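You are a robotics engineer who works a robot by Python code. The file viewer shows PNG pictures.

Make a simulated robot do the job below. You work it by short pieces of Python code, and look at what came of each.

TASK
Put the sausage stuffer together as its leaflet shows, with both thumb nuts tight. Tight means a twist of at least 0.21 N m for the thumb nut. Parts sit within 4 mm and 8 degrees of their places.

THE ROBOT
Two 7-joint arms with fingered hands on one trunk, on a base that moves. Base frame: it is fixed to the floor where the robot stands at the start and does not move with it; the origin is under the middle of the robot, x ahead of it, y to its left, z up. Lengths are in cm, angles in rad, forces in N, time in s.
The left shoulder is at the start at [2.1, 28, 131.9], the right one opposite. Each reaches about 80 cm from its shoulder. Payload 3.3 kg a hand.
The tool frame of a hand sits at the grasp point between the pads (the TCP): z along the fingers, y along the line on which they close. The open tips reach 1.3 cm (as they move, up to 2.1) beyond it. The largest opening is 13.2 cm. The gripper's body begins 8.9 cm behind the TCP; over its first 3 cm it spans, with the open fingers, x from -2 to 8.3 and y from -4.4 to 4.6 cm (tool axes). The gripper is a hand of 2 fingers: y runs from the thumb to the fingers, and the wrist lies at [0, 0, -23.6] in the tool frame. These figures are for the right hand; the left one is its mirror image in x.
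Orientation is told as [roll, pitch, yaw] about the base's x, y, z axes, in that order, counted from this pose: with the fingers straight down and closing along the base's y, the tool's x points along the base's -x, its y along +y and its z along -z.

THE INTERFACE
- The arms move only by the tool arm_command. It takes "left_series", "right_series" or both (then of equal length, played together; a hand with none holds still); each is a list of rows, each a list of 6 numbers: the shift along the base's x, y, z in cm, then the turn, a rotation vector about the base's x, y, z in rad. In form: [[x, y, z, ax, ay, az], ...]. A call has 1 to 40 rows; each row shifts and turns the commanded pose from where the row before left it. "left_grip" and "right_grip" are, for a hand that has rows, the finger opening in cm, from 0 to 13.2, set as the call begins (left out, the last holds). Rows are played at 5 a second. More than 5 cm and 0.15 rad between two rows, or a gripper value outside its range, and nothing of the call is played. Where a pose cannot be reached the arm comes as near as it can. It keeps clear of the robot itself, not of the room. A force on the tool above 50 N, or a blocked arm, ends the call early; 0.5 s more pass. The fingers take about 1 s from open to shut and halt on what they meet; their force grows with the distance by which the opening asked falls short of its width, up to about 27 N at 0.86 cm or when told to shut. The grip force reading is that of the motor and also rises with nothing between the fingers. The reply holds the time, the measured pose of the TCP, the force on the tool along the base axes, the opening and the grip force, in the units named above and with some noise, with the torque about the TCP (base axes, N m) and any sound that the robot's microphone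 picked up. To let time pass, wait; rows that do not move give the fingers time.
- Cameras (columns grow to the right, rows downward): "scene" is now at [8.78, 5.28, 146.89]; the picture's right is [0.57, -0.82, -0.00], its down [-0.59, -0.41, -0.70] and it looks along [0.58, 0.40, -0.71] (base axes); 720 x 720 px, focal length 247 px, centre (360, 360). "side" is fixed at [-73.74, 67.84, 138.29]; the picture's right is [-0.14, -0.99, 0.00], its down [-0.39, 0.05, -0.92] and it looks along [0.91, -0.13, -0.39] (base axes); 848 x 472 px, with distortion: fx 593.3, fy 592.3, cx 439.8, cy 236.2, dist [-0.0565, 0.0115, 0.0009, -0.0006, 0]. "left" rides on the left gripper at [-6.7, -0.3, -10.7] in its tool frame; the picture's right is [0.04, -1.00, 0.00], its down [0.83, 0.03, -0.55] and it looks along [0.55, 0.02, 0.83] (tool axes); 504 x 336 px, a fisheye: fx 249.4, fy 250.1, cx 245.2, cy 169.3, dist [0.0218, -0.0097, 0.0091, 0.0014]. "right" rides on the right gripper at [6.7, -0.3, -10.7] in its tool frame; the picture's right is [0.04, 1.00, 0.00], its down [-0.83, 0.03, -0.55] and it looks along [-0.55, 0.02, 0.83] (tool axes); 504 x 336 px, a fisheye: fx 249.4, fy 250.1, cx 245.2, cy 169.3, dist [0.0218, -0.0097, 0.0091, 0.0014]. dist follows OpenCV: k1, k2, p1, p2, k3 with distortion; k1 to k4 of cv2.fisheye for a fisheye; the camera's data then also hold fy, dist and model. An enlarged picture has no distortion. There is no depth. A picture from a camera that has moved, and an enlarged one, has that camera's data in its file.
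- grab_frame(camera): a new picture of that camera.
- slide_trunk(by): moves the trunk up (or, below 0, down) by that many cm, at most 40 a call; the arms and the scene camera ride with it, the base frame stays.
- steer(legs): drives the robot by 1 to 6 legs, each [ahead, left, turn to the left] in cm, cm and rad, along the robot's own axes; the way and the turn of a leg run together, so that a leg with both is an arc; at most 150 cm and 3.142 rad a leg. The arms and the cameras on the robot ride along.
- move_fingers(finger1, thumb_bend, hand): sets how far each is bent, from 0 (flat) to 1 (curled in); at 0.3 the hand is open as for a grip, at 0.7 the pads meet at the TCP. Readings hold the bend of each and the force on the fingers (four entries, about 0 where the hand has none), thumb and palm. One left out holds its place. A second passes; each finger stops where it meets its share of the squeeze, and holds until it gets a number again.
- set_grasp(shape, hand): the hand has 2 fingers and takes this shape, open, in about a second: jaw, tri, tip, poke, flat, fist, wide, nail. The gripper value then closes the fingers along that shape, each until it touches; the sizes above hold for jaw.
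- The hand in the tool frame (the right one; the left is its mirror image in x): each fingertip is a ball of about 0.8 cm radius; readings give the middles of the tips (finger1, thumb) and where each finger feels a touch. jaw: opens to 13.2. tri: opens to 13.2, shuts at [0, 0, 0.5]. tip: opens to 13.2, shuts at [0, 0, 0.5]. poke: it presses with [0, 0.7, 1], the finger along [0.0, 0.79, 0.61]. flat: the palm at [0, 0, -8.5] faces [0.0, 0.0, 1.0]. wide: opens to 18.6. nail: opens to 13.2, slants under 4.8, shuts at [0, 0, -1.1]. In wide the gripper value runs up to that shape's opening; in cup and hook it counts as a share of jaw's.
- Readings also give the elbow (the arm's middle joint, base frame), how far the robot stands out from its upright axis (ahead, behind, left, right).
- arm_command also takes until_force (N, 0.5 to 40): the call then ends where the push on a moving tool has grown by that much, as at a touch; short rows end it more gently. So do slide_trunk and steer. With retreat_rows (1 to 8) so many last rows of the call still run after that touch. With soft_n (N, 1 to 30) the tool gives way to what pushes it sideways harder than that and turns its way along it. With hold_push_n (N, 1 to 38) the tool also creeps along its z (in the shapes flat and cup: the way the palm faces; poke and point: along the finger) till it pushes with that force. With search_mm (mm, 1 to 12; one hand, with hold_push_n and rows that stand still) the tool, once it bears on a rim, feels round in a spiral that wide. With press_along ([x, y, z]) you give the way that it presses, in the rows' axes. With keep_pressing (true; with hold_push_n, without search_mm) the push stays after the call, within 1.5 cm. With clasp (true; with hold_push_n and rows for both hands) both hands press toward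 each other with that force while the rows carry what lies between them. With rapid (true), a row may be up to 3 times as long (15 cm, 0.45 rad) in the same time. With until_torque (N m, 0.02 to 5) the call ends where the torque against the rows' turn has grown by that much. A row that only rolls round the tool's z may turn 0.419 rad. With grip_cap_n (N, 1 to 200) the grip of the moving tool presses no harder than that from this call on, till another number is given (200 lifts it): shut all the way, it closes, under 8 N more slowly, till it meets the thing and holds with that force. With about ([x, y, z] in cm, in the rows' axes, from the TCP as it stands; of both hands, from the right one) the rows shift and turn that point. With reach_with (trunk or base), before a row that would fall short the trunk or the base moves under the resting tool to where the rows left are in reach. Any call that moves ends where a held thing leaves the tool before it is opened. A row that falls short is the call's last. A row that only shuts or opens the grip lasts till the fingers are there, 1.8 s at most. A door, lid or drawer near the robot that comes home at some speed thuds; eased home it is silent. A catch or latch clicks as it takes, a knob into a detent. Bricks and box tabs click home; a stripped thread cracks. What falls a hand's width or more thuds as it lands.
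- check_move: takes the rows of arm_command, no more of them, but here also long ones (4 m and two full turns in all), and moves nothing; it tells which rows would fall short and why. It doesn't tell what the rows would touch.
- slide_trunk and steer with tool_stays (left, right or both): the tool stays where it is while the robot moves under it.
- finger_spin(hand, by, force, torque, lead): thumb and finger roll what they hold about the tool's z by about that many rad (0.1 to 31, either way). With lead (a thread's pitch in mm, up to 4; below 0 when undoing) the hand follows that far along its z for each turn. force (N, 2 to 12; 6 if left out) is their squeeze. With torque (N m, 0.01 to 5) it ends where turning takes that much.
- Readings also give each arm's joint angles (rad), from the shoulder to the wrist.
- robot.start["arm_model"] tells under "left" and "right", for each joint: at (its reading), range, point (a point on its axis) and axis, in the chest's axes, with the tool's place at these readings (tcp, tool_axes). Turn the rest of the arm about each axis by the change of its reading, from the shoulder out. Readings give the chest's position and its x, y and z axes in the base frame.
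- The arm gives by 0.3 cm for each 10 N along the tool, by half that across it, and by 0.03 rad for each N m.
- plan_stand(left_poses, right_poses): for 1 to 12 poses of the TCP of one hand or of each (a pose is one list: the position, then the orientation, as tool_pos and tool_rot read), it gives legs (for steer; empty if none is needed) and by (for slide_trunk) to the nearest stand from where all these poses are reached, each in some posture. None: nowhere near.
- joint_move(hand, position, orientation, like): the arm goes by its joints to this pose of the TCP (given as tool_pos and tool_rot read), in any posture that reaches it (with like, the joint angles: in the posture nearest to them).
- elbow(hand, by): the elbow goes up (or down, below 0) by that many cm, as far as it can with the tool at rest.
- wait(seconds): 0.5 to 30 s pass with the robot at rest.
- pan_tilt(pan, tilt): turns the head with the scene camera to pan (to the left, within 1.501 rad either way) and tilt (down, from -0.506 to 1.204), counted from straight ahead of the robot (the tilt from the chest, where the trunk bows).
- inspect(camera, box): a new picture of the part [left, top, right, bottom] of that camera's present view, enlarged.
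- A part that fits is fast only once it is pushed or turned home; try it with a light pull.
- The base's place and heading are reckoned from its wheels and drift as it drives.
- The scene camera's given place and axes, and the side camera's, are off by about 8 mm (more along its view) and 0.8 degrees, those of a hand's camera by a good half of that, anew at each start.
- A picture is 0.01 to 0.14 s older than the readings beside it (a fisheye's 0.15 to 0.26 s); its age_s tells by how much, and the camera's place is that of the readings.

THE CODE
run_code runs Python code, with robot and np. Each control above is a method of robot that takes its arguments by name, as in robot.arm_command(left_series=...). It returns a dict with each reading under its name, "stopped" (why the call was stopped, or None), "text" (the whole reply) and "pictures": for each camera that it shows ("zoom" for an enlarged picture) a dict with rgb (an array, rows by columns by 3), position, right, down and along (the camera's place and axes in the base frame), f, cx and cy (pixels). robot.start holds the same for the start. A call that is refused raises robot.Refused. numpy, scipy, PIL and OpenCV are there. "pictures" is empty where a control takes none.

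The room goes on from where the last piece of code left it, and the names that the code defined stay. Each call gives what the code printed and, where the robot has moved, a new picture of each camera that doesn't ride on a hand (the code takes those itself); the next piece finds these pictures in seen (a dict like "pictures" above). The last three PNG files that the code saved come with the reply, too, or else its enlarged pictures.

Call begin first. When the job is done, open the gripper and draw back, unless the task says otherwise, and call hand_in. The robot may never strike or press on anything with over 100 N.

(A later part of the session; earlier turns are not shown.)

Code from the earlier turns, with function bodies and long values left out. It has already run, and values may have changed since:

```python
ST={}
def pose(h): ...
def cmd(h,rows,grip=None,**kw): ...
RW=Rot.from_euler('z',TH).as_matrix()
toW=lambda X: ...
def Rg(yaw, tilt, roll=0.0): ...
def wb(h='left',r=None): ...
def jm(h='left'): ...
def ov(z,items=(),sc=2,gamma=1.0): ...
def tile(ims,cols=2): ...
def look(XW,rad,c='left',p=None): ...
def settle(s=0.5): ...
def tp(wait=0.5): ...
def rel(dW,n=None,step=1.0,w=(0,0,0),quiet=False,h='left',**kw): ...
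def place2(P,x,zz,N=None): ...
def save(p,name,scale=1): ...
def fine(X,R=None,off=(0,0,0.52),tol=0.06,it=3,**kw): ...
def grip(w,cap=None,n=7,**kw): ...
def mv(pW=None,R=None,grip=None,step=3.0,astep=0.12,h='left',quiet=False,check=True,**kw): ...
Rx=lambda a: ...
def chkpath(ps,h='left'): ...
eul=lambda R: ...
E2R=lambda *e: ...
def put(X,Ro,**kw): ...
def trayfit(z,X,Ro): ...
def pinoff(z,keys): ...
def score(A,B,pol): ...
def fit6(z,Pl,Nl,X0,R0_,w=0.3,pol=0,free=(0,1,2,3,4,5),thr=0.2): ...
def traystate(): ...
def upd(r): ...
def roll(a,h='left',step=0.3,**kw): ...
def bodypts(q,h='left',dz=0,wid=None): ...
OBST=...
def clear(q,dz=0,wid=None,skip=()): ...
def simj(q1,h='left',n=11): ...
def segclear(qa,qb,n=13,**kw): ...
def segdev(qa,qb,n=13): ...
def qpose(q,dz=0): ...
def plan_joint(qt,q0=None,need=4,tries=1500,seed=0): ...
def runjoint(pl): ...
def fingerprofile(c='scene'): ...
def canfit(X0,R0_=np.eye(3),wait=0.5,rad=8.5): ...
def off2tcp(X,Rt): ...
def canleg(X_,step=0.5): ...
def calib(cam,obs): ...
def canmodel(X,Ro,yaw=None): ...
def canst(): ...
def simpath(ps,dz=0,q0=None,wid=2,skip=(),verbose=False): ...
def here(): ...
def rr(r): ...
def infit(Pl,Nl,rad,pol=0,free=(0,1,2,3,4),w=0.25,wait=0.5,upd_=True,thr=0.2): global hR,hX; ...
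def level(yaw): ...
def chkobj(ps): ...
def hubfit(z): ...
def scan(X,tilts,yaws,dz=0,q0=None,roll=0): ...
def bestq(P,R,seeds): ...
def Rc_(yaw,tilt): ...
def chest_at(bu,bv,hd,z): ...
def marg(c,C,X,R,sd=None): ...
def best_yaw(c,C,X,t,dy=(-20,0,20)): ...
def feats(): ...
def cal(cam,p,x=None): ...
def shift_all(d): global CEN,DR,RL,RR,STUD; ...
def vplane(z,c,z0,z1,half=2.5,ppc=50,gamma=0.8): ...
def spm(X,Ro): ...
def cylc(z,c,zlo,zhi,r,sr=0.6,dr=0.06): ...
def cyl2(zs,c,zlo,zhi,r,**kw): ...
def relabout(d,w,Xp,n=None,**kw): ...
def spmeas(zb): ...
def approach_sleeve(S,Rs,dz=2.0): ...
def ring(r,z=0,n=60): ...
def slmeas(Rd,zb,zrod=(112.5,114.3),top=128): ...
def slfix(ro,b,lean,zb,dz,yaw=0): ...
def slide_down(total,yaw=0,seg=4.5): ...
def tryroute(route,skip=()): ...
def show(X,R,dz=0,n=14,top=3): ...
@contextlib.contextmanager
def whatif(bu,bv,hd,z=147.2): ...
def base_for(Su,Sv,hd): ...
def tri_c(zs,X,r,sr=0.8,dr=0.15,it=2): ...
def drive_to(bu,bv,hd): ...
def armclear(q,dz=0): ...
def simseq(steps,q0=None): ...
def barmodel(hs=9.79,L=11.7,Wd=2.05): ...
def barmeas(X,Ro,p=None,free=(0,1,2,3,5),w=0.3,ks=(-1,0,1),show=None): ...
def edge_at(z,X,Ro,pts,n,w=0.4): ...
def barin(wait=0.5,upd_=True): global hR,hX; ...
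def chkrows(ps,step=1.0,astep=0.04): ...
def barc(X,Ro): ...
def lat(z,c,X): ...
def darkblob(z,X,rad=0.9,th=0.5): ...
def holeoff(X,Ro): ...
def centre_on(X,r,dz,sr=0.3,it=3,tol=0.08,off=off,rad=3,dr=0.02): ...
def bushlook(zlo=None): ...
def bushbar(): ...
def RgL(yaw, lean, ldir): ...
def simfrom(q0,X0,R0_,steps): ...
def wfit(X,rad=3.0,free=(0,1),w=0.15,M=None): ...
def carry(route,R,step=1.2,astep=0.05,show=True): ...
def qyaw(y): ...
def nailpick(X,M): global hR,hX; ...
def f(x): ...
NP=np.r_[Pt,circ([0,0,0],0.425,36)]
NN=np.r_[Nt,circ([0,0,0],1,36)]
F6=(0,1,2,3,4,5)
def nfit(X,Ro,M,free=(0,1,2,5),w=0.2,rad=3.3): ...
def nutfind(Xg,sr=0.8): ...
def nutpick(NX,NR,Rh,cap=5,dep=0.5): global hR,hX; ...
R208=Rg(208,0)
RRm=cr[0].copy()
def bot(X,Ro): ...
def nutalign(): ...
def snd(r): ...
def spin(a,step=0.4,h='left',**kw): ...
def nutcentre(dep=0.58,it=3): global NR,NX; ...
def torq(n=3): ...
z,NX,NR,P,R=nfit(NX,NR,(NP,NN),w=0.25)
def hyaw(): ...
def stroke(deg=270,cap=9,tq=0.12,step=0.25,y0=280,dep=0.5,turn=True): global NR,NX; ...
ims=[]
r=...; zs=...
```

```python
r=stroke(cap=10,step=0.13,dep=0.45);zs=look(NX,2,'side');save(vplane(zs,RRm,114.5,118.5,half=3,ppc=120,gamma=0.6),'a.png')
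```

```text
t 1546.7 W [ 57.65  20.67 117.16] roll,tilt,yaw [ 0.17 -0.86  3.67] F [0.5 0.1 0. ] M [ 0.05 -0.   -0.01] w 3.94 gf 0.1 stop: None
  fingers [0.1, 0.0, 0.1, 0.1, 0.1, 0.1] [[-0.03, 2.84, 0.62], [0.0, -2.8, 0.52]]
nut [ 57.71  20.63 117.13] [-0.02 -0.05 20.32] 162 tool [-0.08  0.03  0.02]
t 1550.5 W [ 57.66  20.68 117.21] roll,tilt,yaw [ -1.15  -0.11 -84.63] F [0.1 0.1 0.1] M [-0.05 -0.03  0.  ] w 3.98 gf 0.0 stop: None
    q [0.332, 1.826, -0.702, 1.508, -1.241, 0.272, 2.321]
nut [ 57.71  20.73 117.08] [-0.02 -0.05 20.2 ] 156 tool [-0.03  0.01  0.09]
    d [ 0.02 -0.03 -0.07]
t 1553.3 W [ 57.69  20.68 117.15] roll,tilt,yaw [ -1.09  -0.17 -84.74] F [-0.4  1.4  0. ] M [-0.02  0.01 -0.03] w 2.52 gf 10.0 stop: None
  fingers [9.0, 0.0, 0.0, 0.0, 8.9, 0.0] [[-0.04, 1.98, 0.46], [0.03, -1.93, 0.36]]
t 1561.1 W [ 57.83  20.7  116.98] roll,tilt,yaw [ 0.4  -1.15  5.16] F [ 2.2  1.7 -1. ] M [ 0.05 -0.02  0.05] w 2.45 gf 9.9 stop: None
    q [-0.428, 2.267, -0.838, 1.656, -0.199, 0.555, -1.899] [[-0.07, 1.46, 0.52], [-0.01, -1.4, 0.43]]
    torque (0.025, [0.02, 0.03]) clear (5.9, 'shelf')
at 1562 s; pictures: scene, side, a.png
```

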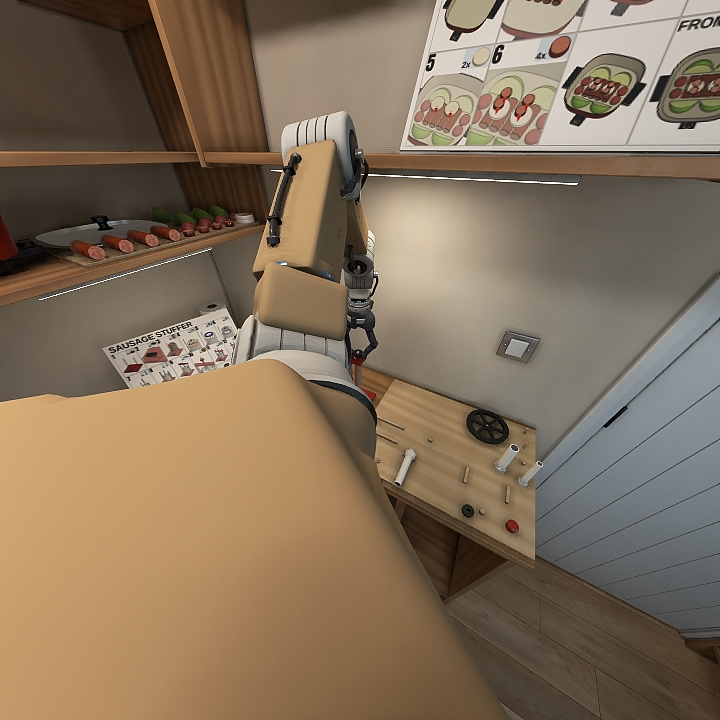

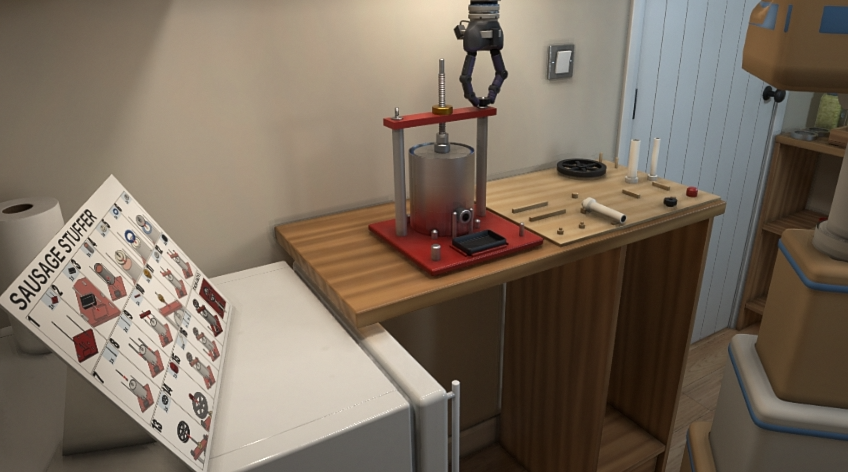

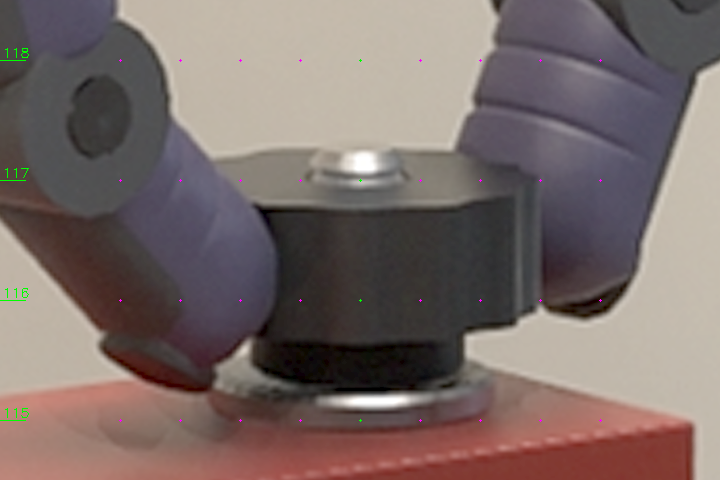

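```python
def regrip(cap=14,y0=280,dep=0.45):
    global NX,NR
    grip(4.0,n=5)
    z,NX,NR,P,R=nfit(NX,NR,(NP,NN),w=0.25)
    ph=(eul(NR)[2]+15)%30;yt=y0+((ph-y0+15)%30-15)
    back=(yt-hyaw())%360
    if ST['left_joint angles'][6]+np.radians(back)>3.6: back-=360
    if abs(back)>2: spin(np.radians(back),step=0.38)
    mv(None,Rg(yt,0),astep=0.02,quiet=True)
    nutcentre(dep);t0=torq(3);print('   free torque',t0)
    grip(0.0,cap=cap,n=8)
def turn(a,step=0.08,**kw):
    n=int(np.ceil(a/step));r=cmd('left',[np.r_[0,0,-0.125*a/6.283/n,0,0,-a/n]]*n,**kw);wb('left',r);snd(r);return r
regrip()
y0=hyaw();r=turn(3.1,until_torque=0.12);print((y0-hyaw())%360,torq(4),ST['left_joint angles'])
z,NX,NR,P,R=nfit(NX,NR,(NP,NN),w=0.25);zs=look(NX,2,'side')
save(tile([ov(z,[NP@NR.T+NX],sc=1.2,gamma=0.7),vplane(zs,RRm,114.5,118.5,half=3,ppc=120,gamma=0.6)]),'a.png')
```

```text
t 1563.9 W [ 57.85  20.72 117.03] roll,tilt,yaw [ 0.17 -1.15  5.27] F [ 0.  -0.2 -0.8] M [-0.02  0.03 -0.01] w 3.96 gf 0.1 stop: None
  fingers [0.1, 0.0, 0.0, 0.0, 0.0, 0.0] [[-0.09, 2.81, 0.61], [0.02, -2.82, 0.49]]
nut [ 57.67  20.64 117.03] [-0.02 -0.05 22.11] 162 tool [-0.05  0.05  0.11]
t 1567.5 W [ 57.82  20.65 117.01] roll,tilt,yaw [ -1.2   -0.29 -82.68] F [0.6 0.6 0.3] M [ 0.05 -0.02  0.01] w 3.96 gf 0.1 stop: None
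    q [0.326, 1.819, -0.691, 1.501, -1.25, 0.269, 2.349]
nut [ 57.69  20.63 116.9 ] [-0.02 -0.05 22.34] 155 tool [0.02 0.1  0.14]
    d [ 0.1   0.03 -0.12]
nut [ 57.72  20.77 116.95] [-0.02 -0.05 22.31] 152 tool [ 0.08  0.02 -0.01]
    d [0.   0.09 0.03]
nut [ 57.76  20.73 116.97] [-0.02 -0.05 22.29] 156 tool [-0.08 -0.04  0.02]
    d [-0.03 -0.08  0.  ]
nut [ 57.81  20.59 117.02] [-0.02 -0.05 22.1 ] 153 tool [ 0.04 -0.05  0.05]
    d [-0.05  0.04 -0.03]
   free torque (-0.007, [-0.03, 0.02, -0.01])
t 1576.0 W [ 57.65  20.75 116.95] roll,tilt,yaw [  0.29  -0.   -83.02] F [ 0.7 -0.3 -0.2] M [ 0.04 -0.02  0.02] w 2.46 gf 14.0 stop: None
  fingers [12.4, 0.0, 0.0, 0.0, 12.7, 0.0] [[-0.04, 1.91, 0.56], [-0.01, -2.12, 0.36]]
t 1581.2 W [ 57.72  20.55 116.97] roll,tilt,yaw [  -0.11    0.17 -144.56] F [-2.8 -1.4 -0.2] M [-0.04  0.02  0.07] w 2.46 gf 14.0 stop: stopped in row 14 (left hand): the torque grew by the amount asked; the commanded pose is now the measured one
61.535667197050415 (0.07, [0.05, 0.08, 0.05, 0.1]) [0.15, 1.918, -0.689, 1.567, -1.045, 0.347, 1.363]
nut [ 57.71  20.67 116.91] [-0.02 -0.05 23.62] 132 tool [-0.01 -0.06  0.01]
at 1584 s; pictures: scene, side, a.png
```

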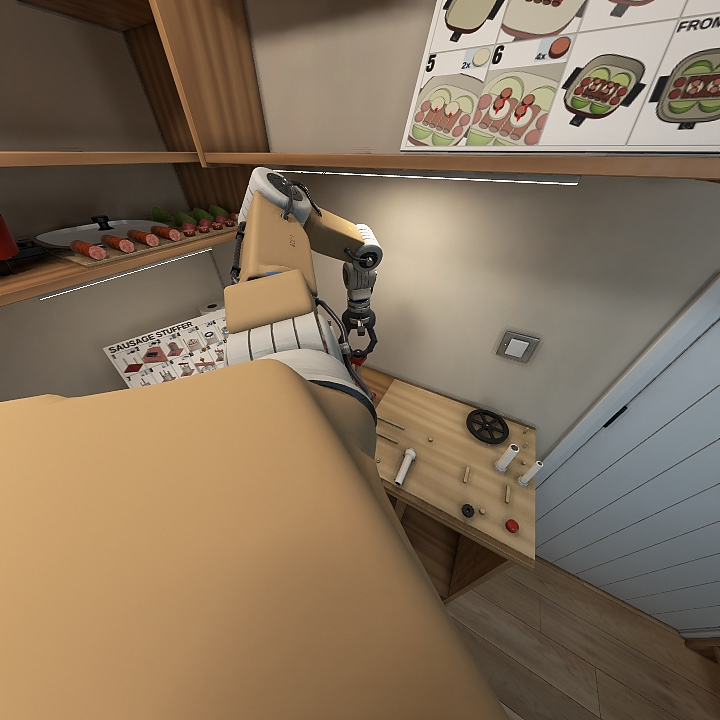

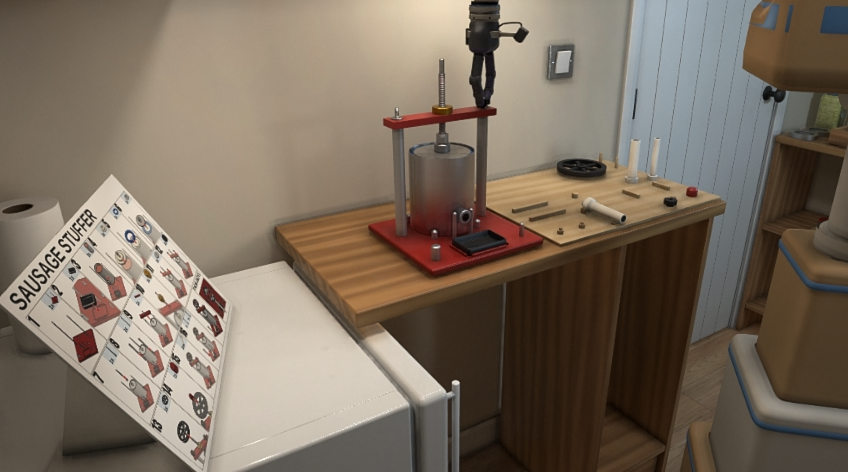

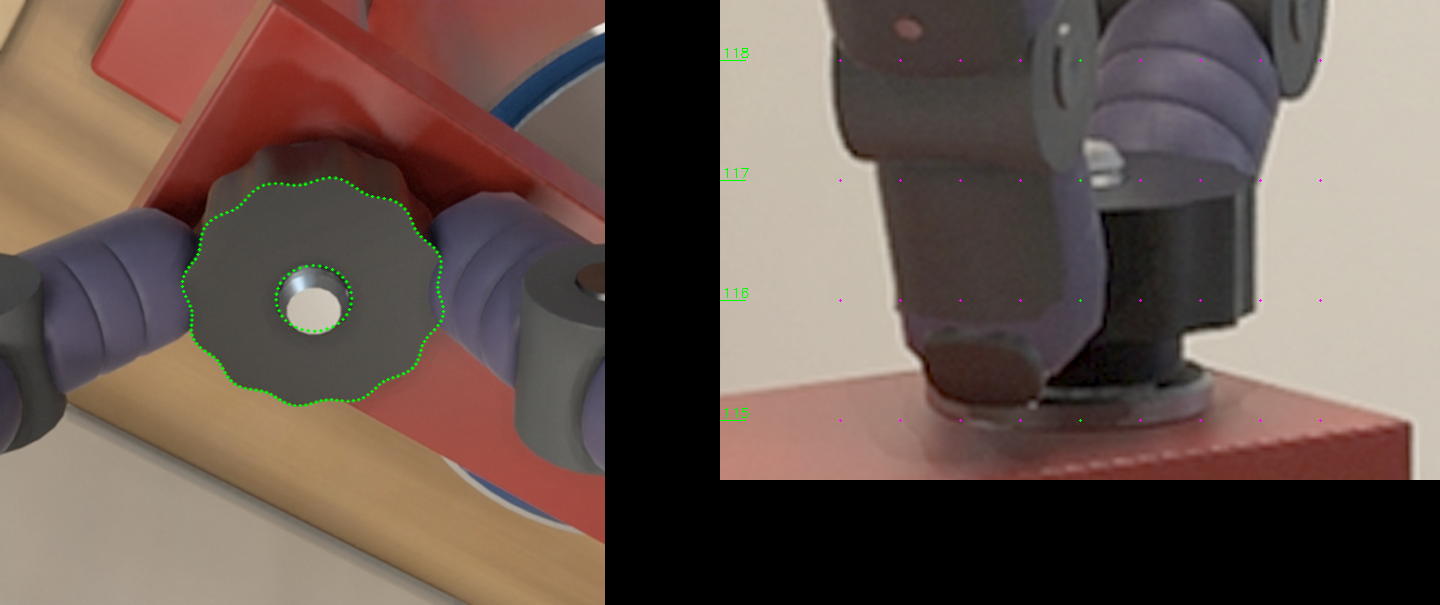

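```python
def tighten(goal=0.29,da=0.08,nmax=12):
    global NX,NR
    for k in range(nmax):
        a0=eul(NR)[2];y0=hyaw()
        r=cmd('left',[[0,0,0,0,0,-da/2]]*2);snd(r);m0=r['left_moment'][2];m,ms=torq(3)
        P,R=tp(0);z=look(NX,3.3);NX,NR,n=fit6(z,NP,NN,NX,E2R(0,0,-(y0-hyaw())*0.8)@NR,w=0.15,free=(0,1,2,5))
        print('hand %.1f nut %.1f (n %d) torque end %.2f mean %.3f'%(y0-hyaw(),a0-eul(NR)[2],n,m0,m),ms,'F',toW(ST['left_ft_force']).round(1),'w',ST['left_width'],'gf',ST['left_grasp_force'],r['stopped'])
        if (m*3+m0)/4>=goal or r['stopped']: break
tighten(goal=0.2,nmax=8)
```

```text
hand 4.2 nut 3.0 (n 133) torque end 0.12 mean 0.137 [0.14, 0.13, 0.14] F [-2.1 -0.3  0. ] w 2.46 gf 14.2 None
hand 4.6 nut 4.0 (n 138) torque end 0.17 mean 0.163 [0.17, 0.15, 0.17] F [-2.7  0.4  0.9] w 2.46 gf 14.1 None
hand 4.4 nut 4.1 (n 138) torque end 0.12 mean 0.153 [0.17, 0.12, 0.17] F [-0.1  0.6  2. ] w 2.49 gf 14.2 None
hand 4.5 nut 3.9 (n 136) torque end 0.21 mean 0.163 [0.17, 0.18, 0.14] F [-2.   0.   0.3] w 2.49 gf 14.1 None
hand 4.5 nut 4.5 (n 133) torque end 0.19 mean 0.187 [0.17, 0.21, 0.18] F [-2.3 -0.9 -0.4] w 2.49 gf 13.4 None
hand 4.5 nut 3.4 (n 140) torque end 0.20 mean 0.197 [0.21, 0.19, 0.19] F [-1.5 -0.1  0.9] w 2.47 gf 13.5 None
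hand 4.6 nut 4.5 (n 131) torque end 0.21 mean 0.193 [0.2, 0.16, 0.22] F [-3.1 -0.5  0.1] w 2.47 gf 14.1 None
hand -355.6 nut 67.1 (n 76) torque end 0.20 mean 0.210 [0.21, 0.22, 0.2] F [-3.4  1.2 -1. ] w 2.47 gf 14.4 None
at 1601 s; pictures: scene, side, 3280_zoom.png, 3287_zoom.png, 3294_zoom.png
```

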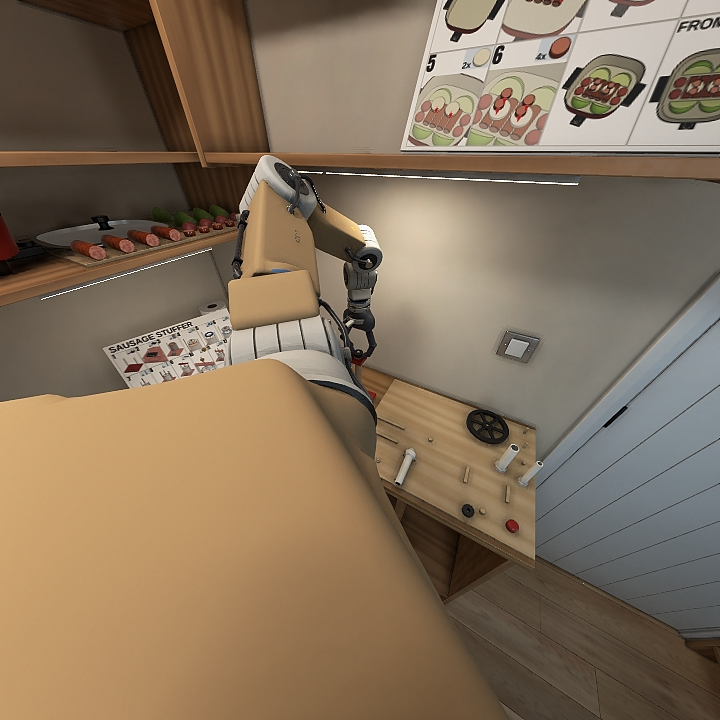

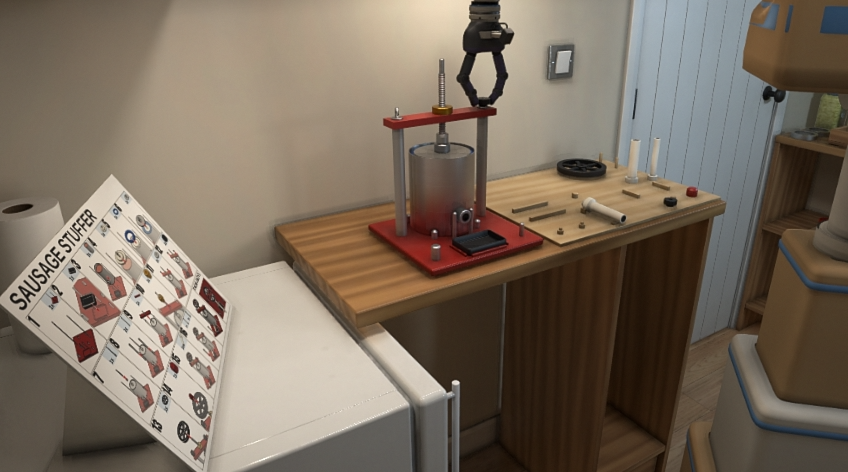

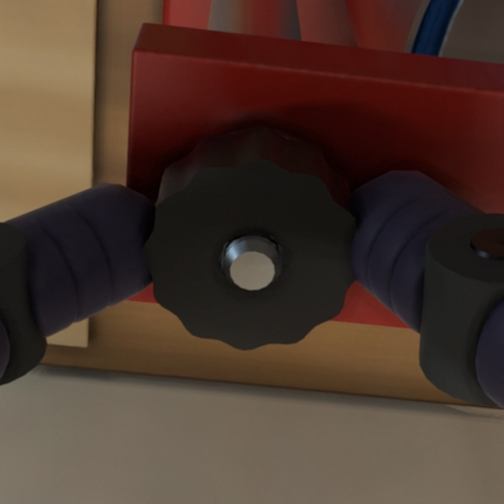

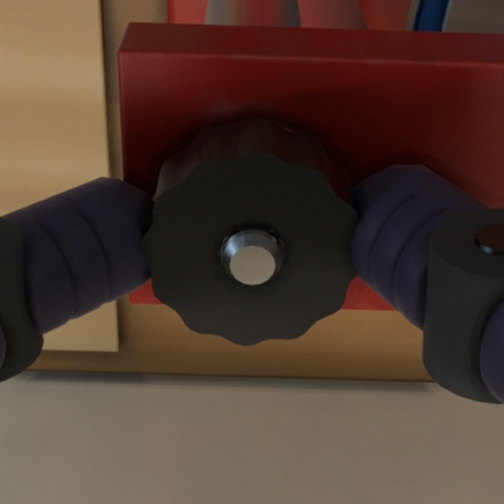

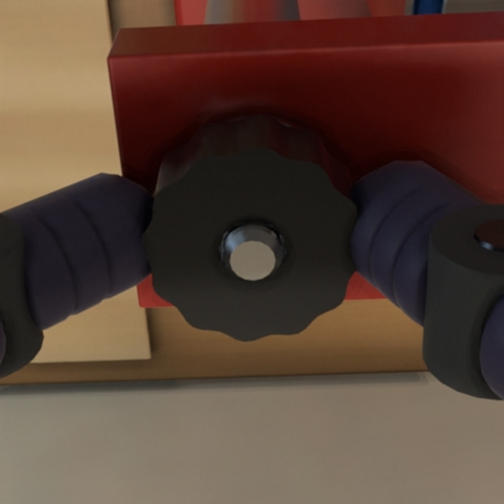

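```python
def wrap(a): return (a+180)%360-180
def tighten(goal=0.29,da=0.08,nmax=12):
    global NX,NR
    for k in range(nmax):
        a0=eul(NR)[2];y0=hyaw()
        r=cmd('left',[[0,0,0,0,0,-da/2]]*2);snd(r);m0=r['left_moment'][2];m,ms=torq(3);dy=wrap(y0-hyaw())
        P,R=tp(0);z=look(NX,3.3);NX,NR,n=fit6(z,NP,NN,NX,E2R(0,0,-dy*0.8)@NR,w=0.15,free=(0,1,2,5),thr=0.1)
        print('hand %.1f nut %.1f (n %d) torque end %.2f mean %.3f'%(dy,wrap(a0-eul(NR)[2]),n,m0,m),ms,'F',toW(ST['left_ft_force']).round(1),'w',ST['left_width'],'gf',ST['left_grasp_force'],r['stopped'])
        if (m*3+m0)/4>=goal or r['stopped']: break
    save(ov(z,[NP@NR.T+NX],sc=1.2,gamma=0.6),'a.png')
rel([-0.06,0,0],n=1,grip=0.0,grip_cap_n=19)
P,R=tp(0.5);z=look(NX,3.3);best=None
for ph in range(0,30,4):
    X,Ro,n=fit6(z,NP,NN,np.array([57.71,20.67,116.92]),E2R(0,0,ph),w=0.15,free=(0,1,2,5),thr=0.1)
    if best is None or n>best[2]: best=(X,Ro,n)
NX,NR=best[:2];print(NX,eul(NR),best[2])
tighten(goal=0.29,da=0.1,nmax=9)
```

```text
t 1601.8 W [ 57.69  20.67 117.06] roll,tilt,yaw [ -0.17   0.34 179.46] F [-0.6  1.3  0.3] M [-0.04 -0.04  0.24] w 2.48 gf 19.0 stop: None
[ 57.7   20.77 117.02] [ 0.    0.   -7.81] 134
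hand 6.0 nut 5.6 (n 129) torque end 0.24 mean 0.213 [0.19, 0.2, 0.25] F [-0.3  1.2  0.4] w 2.45 gf 19.0 None
hand 5.6 nut 4.6 (n 136) torque end 0.29 mean 0.240 [0.24, 0.24, 0.24] F [-2.3 -0.6  0.4] w 2.46 gf 18.8 None
hand 6.0 nut 5.3 (n 137) torque end 0.29 mean 0.313 [0.31, 0.33, 0.3] F [-2.2 -1.  -0.1] w 2.46 gf 19.0 None
at 1609 s; pictures: scene, side, a.png
```

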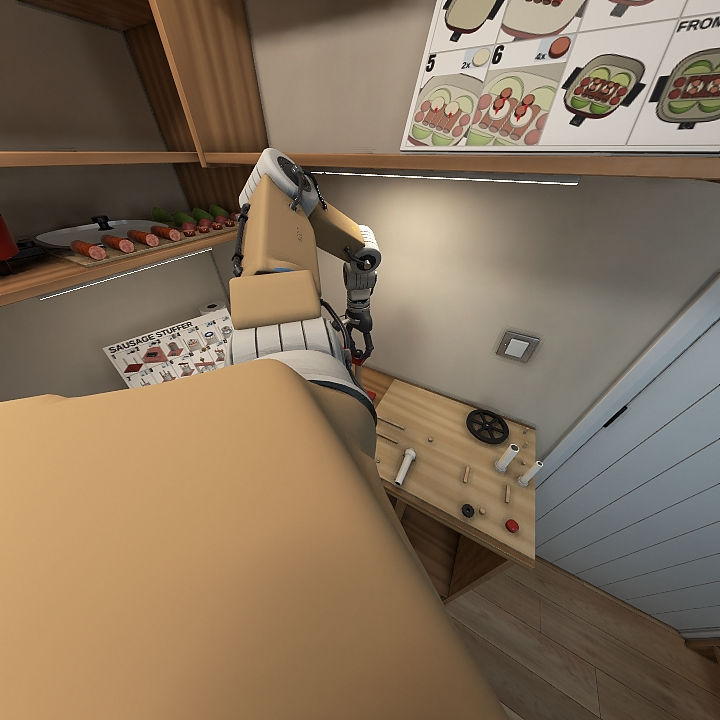

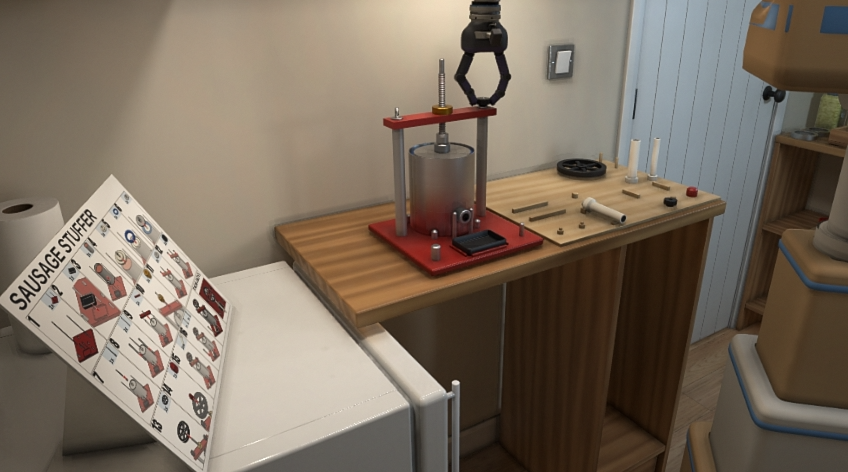

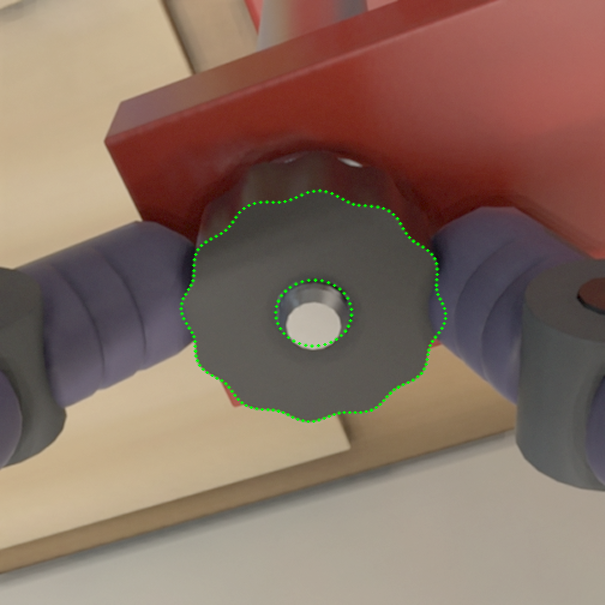

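```python
print('held',torq(8));a0=eul(NR)[2]
grip(4.2,n=6);print('free',torq(6))
z,NX,NR,P,R=nfit(NX,NR,(NP,NN),w=0.15);print('nut angle change',wrap(eul(NR)[2]-a0));NUTR=(NX.copy(),eul(NR)[2])
rel([0,0,2.8],step=0.7)
zs=look(NX,2,'side');save(tile([zs['rgb'],vplane(zs,RRm,114.5,118.5,half=3,ppc=120,gamma=0.6)]),'a.png');jm()
```

```text
held (0.28, [0.29, 0.29, 0.28, 0.28, 0.26, 0.27, 0.28, 0.29])
t 1614.8 W [ 57.76  20.7  117.1 ] roll,tilt,yaw [ -0.29   0.23 161.53] F [-0.2  1.1 -0.6] M [-0.02  0.01  0.  ] w 4.38 gf 0.0 stop: None
  fingers [0.0, 0.0, 0.1, 0.0, 0.0, 0.1] [[0.02, 2.9, 0.49], [0.0, -3.02, 0.45]]
free (-0.01, [0.0, -0.01, 0.0, -0.01, -0.02, -0.02])
nut [ 57.68  20.75 117.01] [  0.     0.   -22.58] 148 tool [-0.05 -0.    0.06]
nut angle change 0.7183778835157284
t 1619.6 W [ 57.63  20.73 119.76] roll,tilt,yaw [ -0.29   0.23 161.53] F [ 0.  -0.2 -0.4] M [ 0.01 -0.01  0.  ] w 4.38 gf 0.1 stop: None
q [ 0.05  2.06 -0.7   1.63 -0.91  0.45  0.51] margin [1.2  0.5  1.87 0.89 0.56 1.56 2.49] elbow [ 38.96  24.67 159.68] chest z 147.31
at 1620 s; pictures: scene, side, a.png
```

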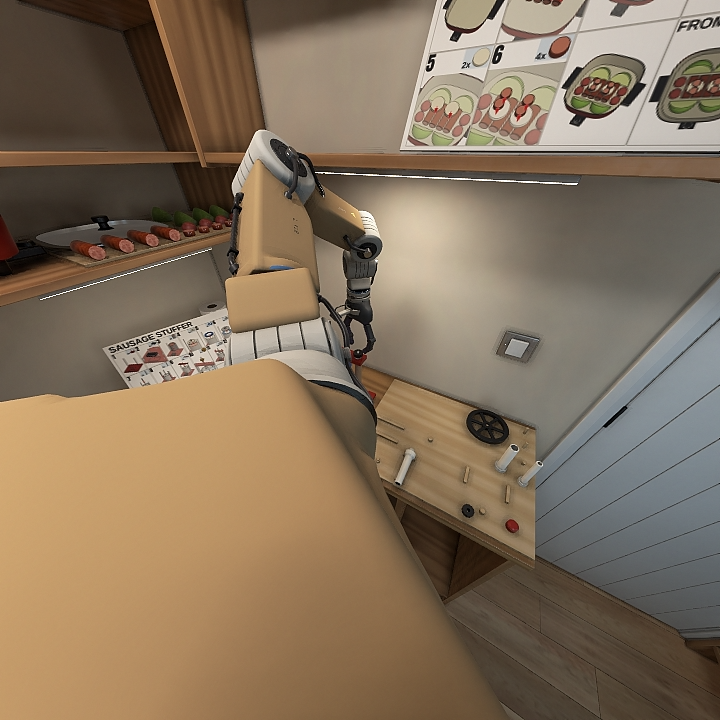

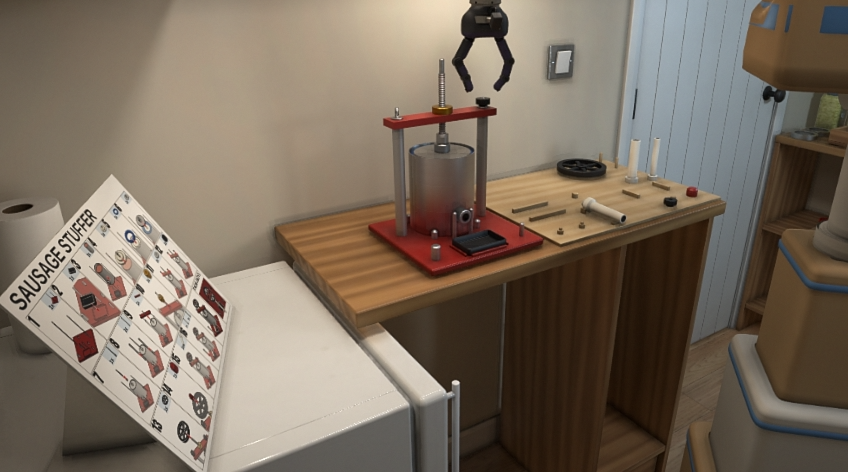

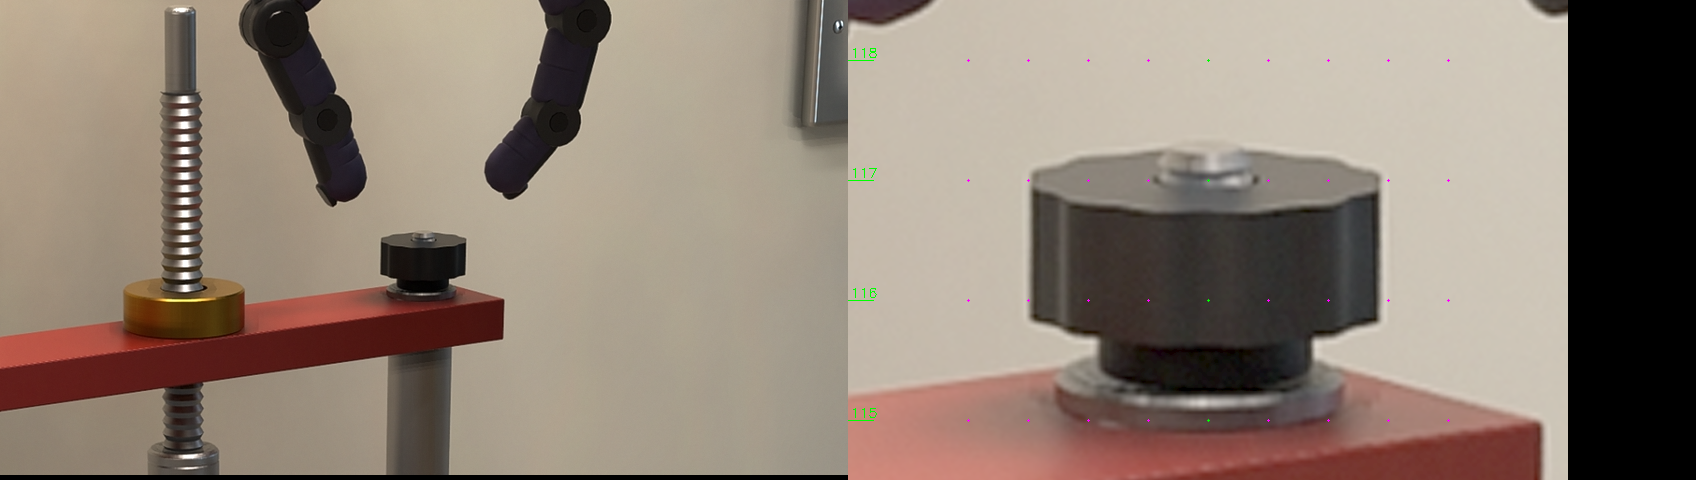

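```python
R120=Rg(120,0)
rt=[((57.6,20.7,119.8),R208),((49.5,20.6,119.5),R208),((44.5,20,110),R208),((43,15,102),R208),((43,2,99),Rg(180,0)),((41.5,-14,98),Rg(135,0)),((40.7,-20.7,97),R120)]
if chkrows(rt,step=2.2,astep=0.12):
    carry(rt,None,step=2.2,astep=0.12)
    r=upd(robot.set_grasp(shape='nail',hand='left'));grip(4.0,cap=200,n=8)
    mv(np.array([40.6,-20.7,93.3]),R120,step=1.0);jm()
    z,NX,NR,P,R=nutfind([40.6,-20.8,92.3]);zz=look(NX,9)
    save(tile([ov(z,[NP@NR.T+NX],sc=1.5,gamma=0.6),ov(zz,[NX-[0,0,1.2]+R@np.array([s*1.0,t*5.9,0]) for s in (-1,1) for t in (-1,1)],sc=1.5)]),'a.png')
```

```text
40 rows: every row is in reach
t 1621.4 W [ 57.7   20.54 119.9 ] roll,tilt,yaw [   0.23   -0.34 -151.72] F [-0.  -0.5  0.6] M [-0.05  0.02 -0.01] w 4.38 gf 0.1 stop: None
q [ 0.17  2.   -0.69  1.61 -1.04  0.4   1.26] margin [1.32 0.57 1.88 0.9  0.42 1.61 1.74] elbow [ 38.47  26.33 158.18] chest z 147.3
t 1622.6 W [ 49.54  20.62 119.55] roll,tilt,yaw [   0.17   -0.   -151.95] F [ 0.2 -0.3  0.3] M [0.02 0.01 0.02] w 4.38 gf 0.2 stop: None
q [ 0.46  2.16 -1.02  2.02 -0.92  0.28  1.42] margin [1.61 0.41 1.54 0.49 0.54 1.73 1.58] elbow [ 33.72  28.76 160.9 ] chest z 147.41
t 1624.6 W [ 44.29  19.88 110.03] roll,tilt,yaw [  -0.29    0.34 -152.12] F [0.3 0.1 0. ] M [0.01 0.03 0.  ] w 4.38 gf 0.1 stop: None
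q [ 0.48  2.   -1.34  2.13 -0.69 -0.04  1.45] margin [1.63 0.57 1.23 0.38 0.78 1.96 1.55] elbow [ 35.67  29.17 156.11] chest z 147.39
t 1626.0 W [ 43.14  15.01 101.95] roll,tilt,yaw [   0.11    0.06 -152.23] F [ 0.6  0.6 -0.6] M [0.02 0.04 0.04] w 4.38 gf 0.0 stop: None
q [ 0.43  1.69 -1.36  2.05 -0.66 -0.27  1.53] margin [1.58 0.88 1.2  0.46 0.81 1.73 1.47] elbow [ 39.52  27.64 148.38] chest z 147.28
t 1628.0 W [43.07  2.05 98.78] roll,tilt,yaw [  0.17   0.06 179.8 ] F [-0.4 -0.4 -0.1] M [-0.    0.02  0.  ] w 4.38 gf 0.0 stop: None
q [ 0.6   1.25 -1.22  1.94 -1.09 -0.46  1.33] margin [1.75 1.32 1.34 0.57 0.37 1.55 1.67] elbow [ 42.91  20.64 138.26] chest z 147.41
t 1630.1 W [ 41.48 -14.1   98.3 ] roll,tilt,yaw [ -0.17   0.06 135.1 ] F [0.5 0.2 0.6] M [ 0.01  0.01 -0.03] w 4.38 gf 0.1 stop: None
q [ 0.99  0.73 -1.47  1.63 -1.28 -0.44  0.84] margin [1.97 1.13 1.09 0.88 0.18 1.57 2.17] elbow [ 44.69   4.87 134.67] chest z 147.33
t 1631.9 W [ 40.71 -20.6   96.88] roll,tilt,yaw [  0.06  -0.34 120.38] F [-0.4 -0.2 -0.3] M [ 0.   -0.04 -0.01] w 4.38 gf 0.0 stop: None
q [ 1.05  0.51 -1.52  1.36 -1.24 -0.4   0.54] margin [1.92 0.91 1.04 1.16 0.23 1.61 2.47] elbow [ 43.07  -1.26 134.1 ] chest z 147.33
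t 1636.4 W [ 40.71 -20.58  96.88] roll,tilt,yaw [  0.06  -0.34 120.38] F [-0.  -0.5  0.5] M [ 0.   -0.02  0.  ] w 3.91 gf 0.0 stop: None
  fingers [0.0, 0.0, 0.0, 0.1, 0.1, 0.0] [[-0.02, 2.74, -0.94], [0.01, -2.88, -1.07]]
t 1637.6 W [ 40.53 -20.65  93.14] roll,tilt,yaw [  0.06  -0.   119.98] F [ 0.2 -0.6  0.4] M [-0.03  0.01 -0.01] w 3.91 gf 0.0 stop: None
q [ 0.99  0.45 -1.56  1.21 -1.13 -0.39  0.42] margin [1.97 0.85 1.   1.17 0.34 1.62 2.58] elbow [ 41.44  -2.46 132.37] chest z 147.33
[ 40.78 -20.94  92.16] [-0.04 -0.11  2.23] 174
at 1638 s; pictures: scene, side, a.png
```

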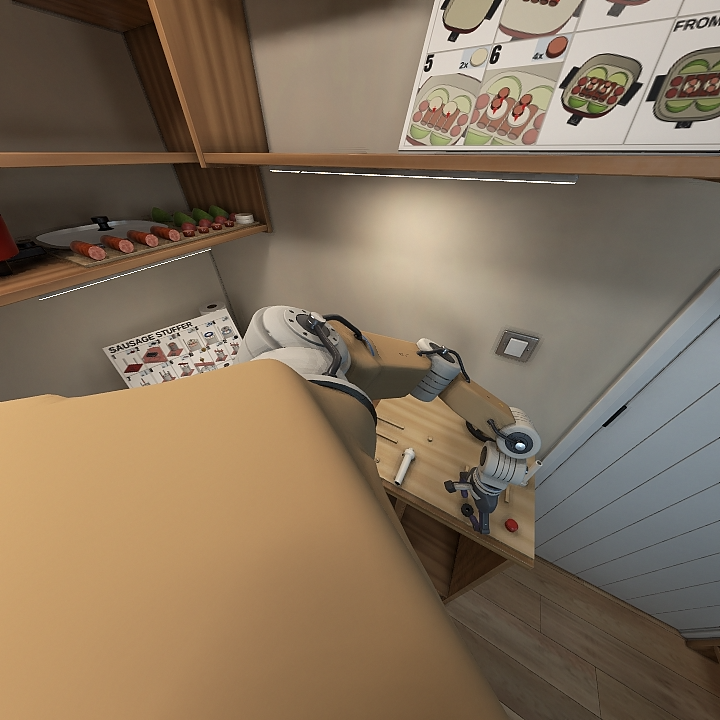

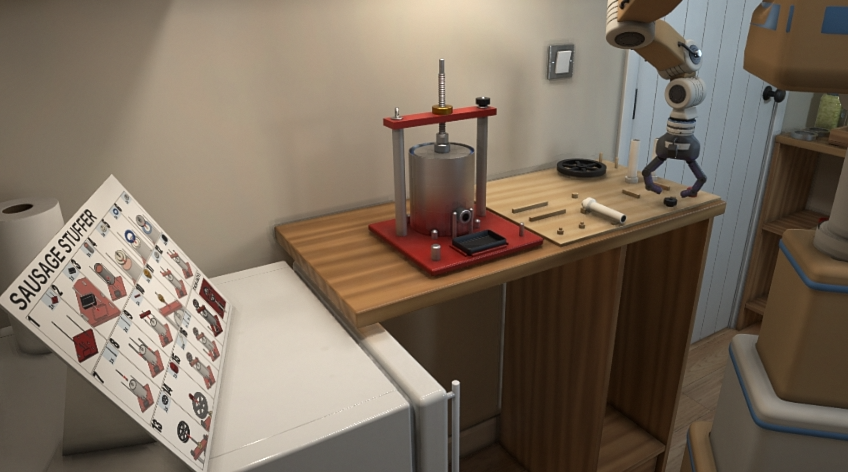

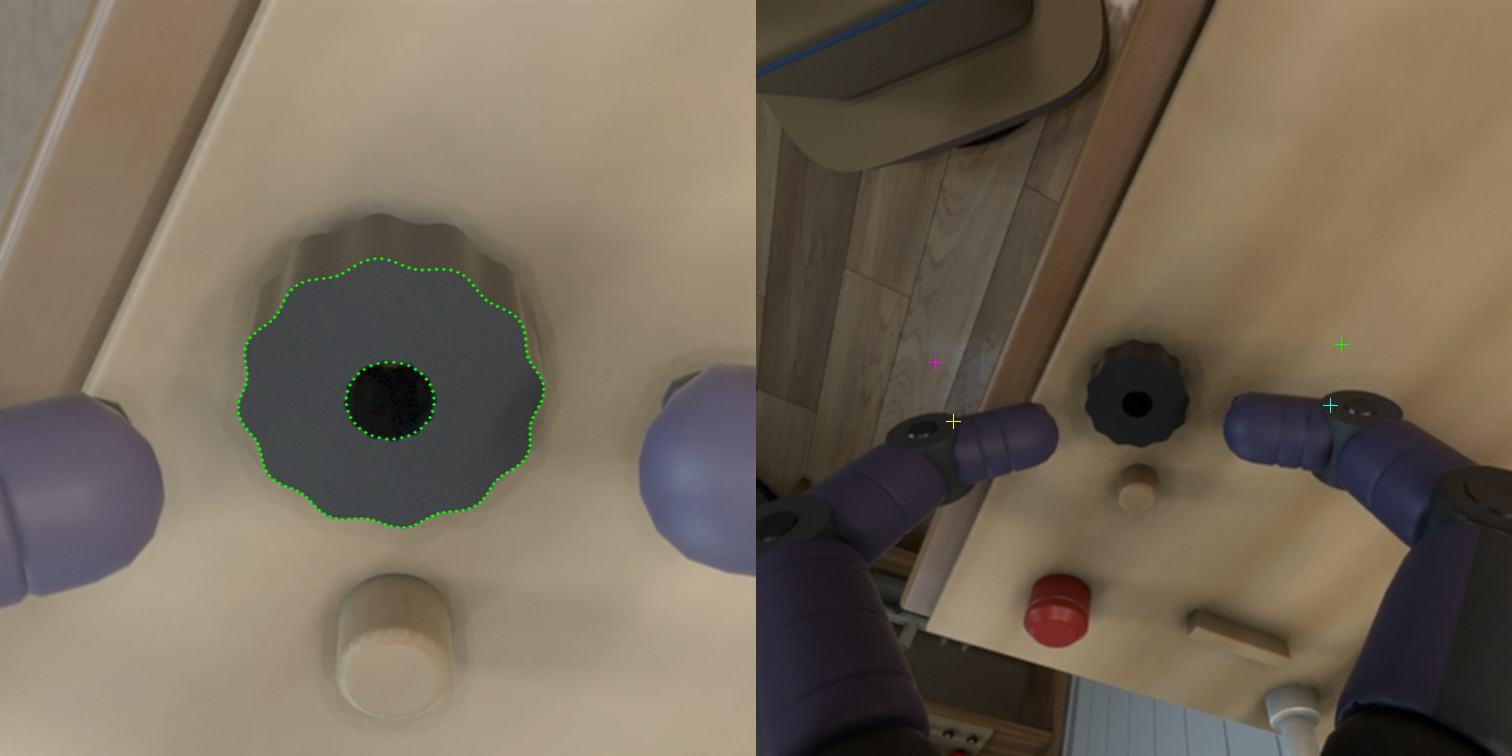

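```python
R137=Rg(137,0)
z,X,Ro=nutpick(NX,NR,R137)
mv(np.array([43,-16,92.2]),R137,step=0.7);z,X,Ro=infit(NP,NN,3.2,free=F6,w=0.15)
mv(np.array([48,-11.5,93.0]),Rg(170,0),step=0.7,astep=0.06);z,X,Ro=infit(NP,NN,3.2,free=F6,w=0.15);jm()
save(ov(z,[NP@Ro.T+X],sc=1.5,gamma=0.6),'a.png')
```

```text
t 1639.3 W [ 40.79 -21.07  91.35] roll,tilt,yaw [  0.     0.46 136.77] F [-0.  -0.8 -0.3] M [ 0.02 -0.01 -0.02] w 3.91 gf 0.0 stop: None
nut [ 40.74 -20.96  92.28] [-0.04 -0.11  2.26] 174 tool [-0.24  0.02 -0.89]
    [-0.24  0.1   0.73]
t 1641.1 W [ 40.54 -20.93  90.7 ] roll,tilt,yaw [ -0.06   0.29 136.65] F [-0.6  0.7  0.4] M [-0.04 -0.01 -0.01] w 3.91 gf 0.1 stop: None
nut [ 40.64 -20.94  92.32] [-0.04 -0.11  2.34] 174 tool [-0.02 -0.07 -1.6 ]
    [-0.02  0.01  0.02]
t 1644.6 W [ 40.53 -20.93  90.68] roll,tilt,yaw [ -0.06   0.29 136.65] F [-0.3  0.5 -0.2] M [0.   0.01 0.01] w 2.5 gf 4.8 stop: None
  fingers [3.8, 0.0, 0.1, 0.0, 3.8, 0.0] [[0.05, 1.93, -1.08], [-0.03, -2.32, -1.15]]
1645.2 obj [ 40.68 -20.86  92.43] [-0.32  0.75  2.14] 168 / 180 in hand [-0.04 -0.15 -1.71] F [-0.6 -0.8  0.3] [[0.06, 1.31, -1.06], [0.04, -1.53, -1.27]]
t 1646.2 W [ 40.58 -20.95  91.4 ] roll,tilt,yaw [ -0.06   0.29 136.65] F [ 0.9 -0.9 -0.1] M [0.   0.01 0.01] w 2.5 gf 5.5 stop: None
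1646.7 obj [ 40.83 -20.78  92.99] [-0.35  0.85  2.07] 166 / 180 in hand [-0.04 -0.15 -1.71] F [ 0.4 -1.1 -0.7] [[0.02, 1.31, -1.05], [0.02, -1.59, -1.24]]
t 1648.5 W [ 42.93 -15.9   92.03] roll,tilt,yaw [  0.    -0.23 137.05] F [-0.4 -0.9 -0.9] M [ 0.02 -0.02  0.04] w 2.5 gf 4.6 stop: None
1649.0 obj [ 43.2  -15.78  93.79] [-0.58  0.59  2.59] 158 / 180 in hand [-0.04 -0.15 -1.7 ] F [-0.5  0.2  0.4] [[-0.01, 1.24, -1.08], [0.01, -1.53, -1.18]]
t 1651.9 W [ 48.12 -11.55  92.96] roll,tilt,yaw [ -0.46  -0.17 169.84] F [ 0.6 -0.6  0.5] M [ 0.02 -0.01 -0.01] w 2.5 gf 4.7 stop: None
1652.4 obj [ 48.   -11.22  94.67] [-0.17  0.23 35.44] 165 / 180 in hand [-0.03 -0.15 -1.7 ] F [ 0.5 -0.3 -0.2] [[0.01, 1.35, -1.12], [0.08, -1.53, -1.28]]
q [ 0.86  0.72 -1.36  1.23 -1.11 -0.38  0.98] margin [2.01 1.13 1.2  1.19 0.35 1.62 2.02] elbow [ 43.48   6.02 132.36] chest z 147.31
at 1652 s; pictures: scene, side, a.png
```

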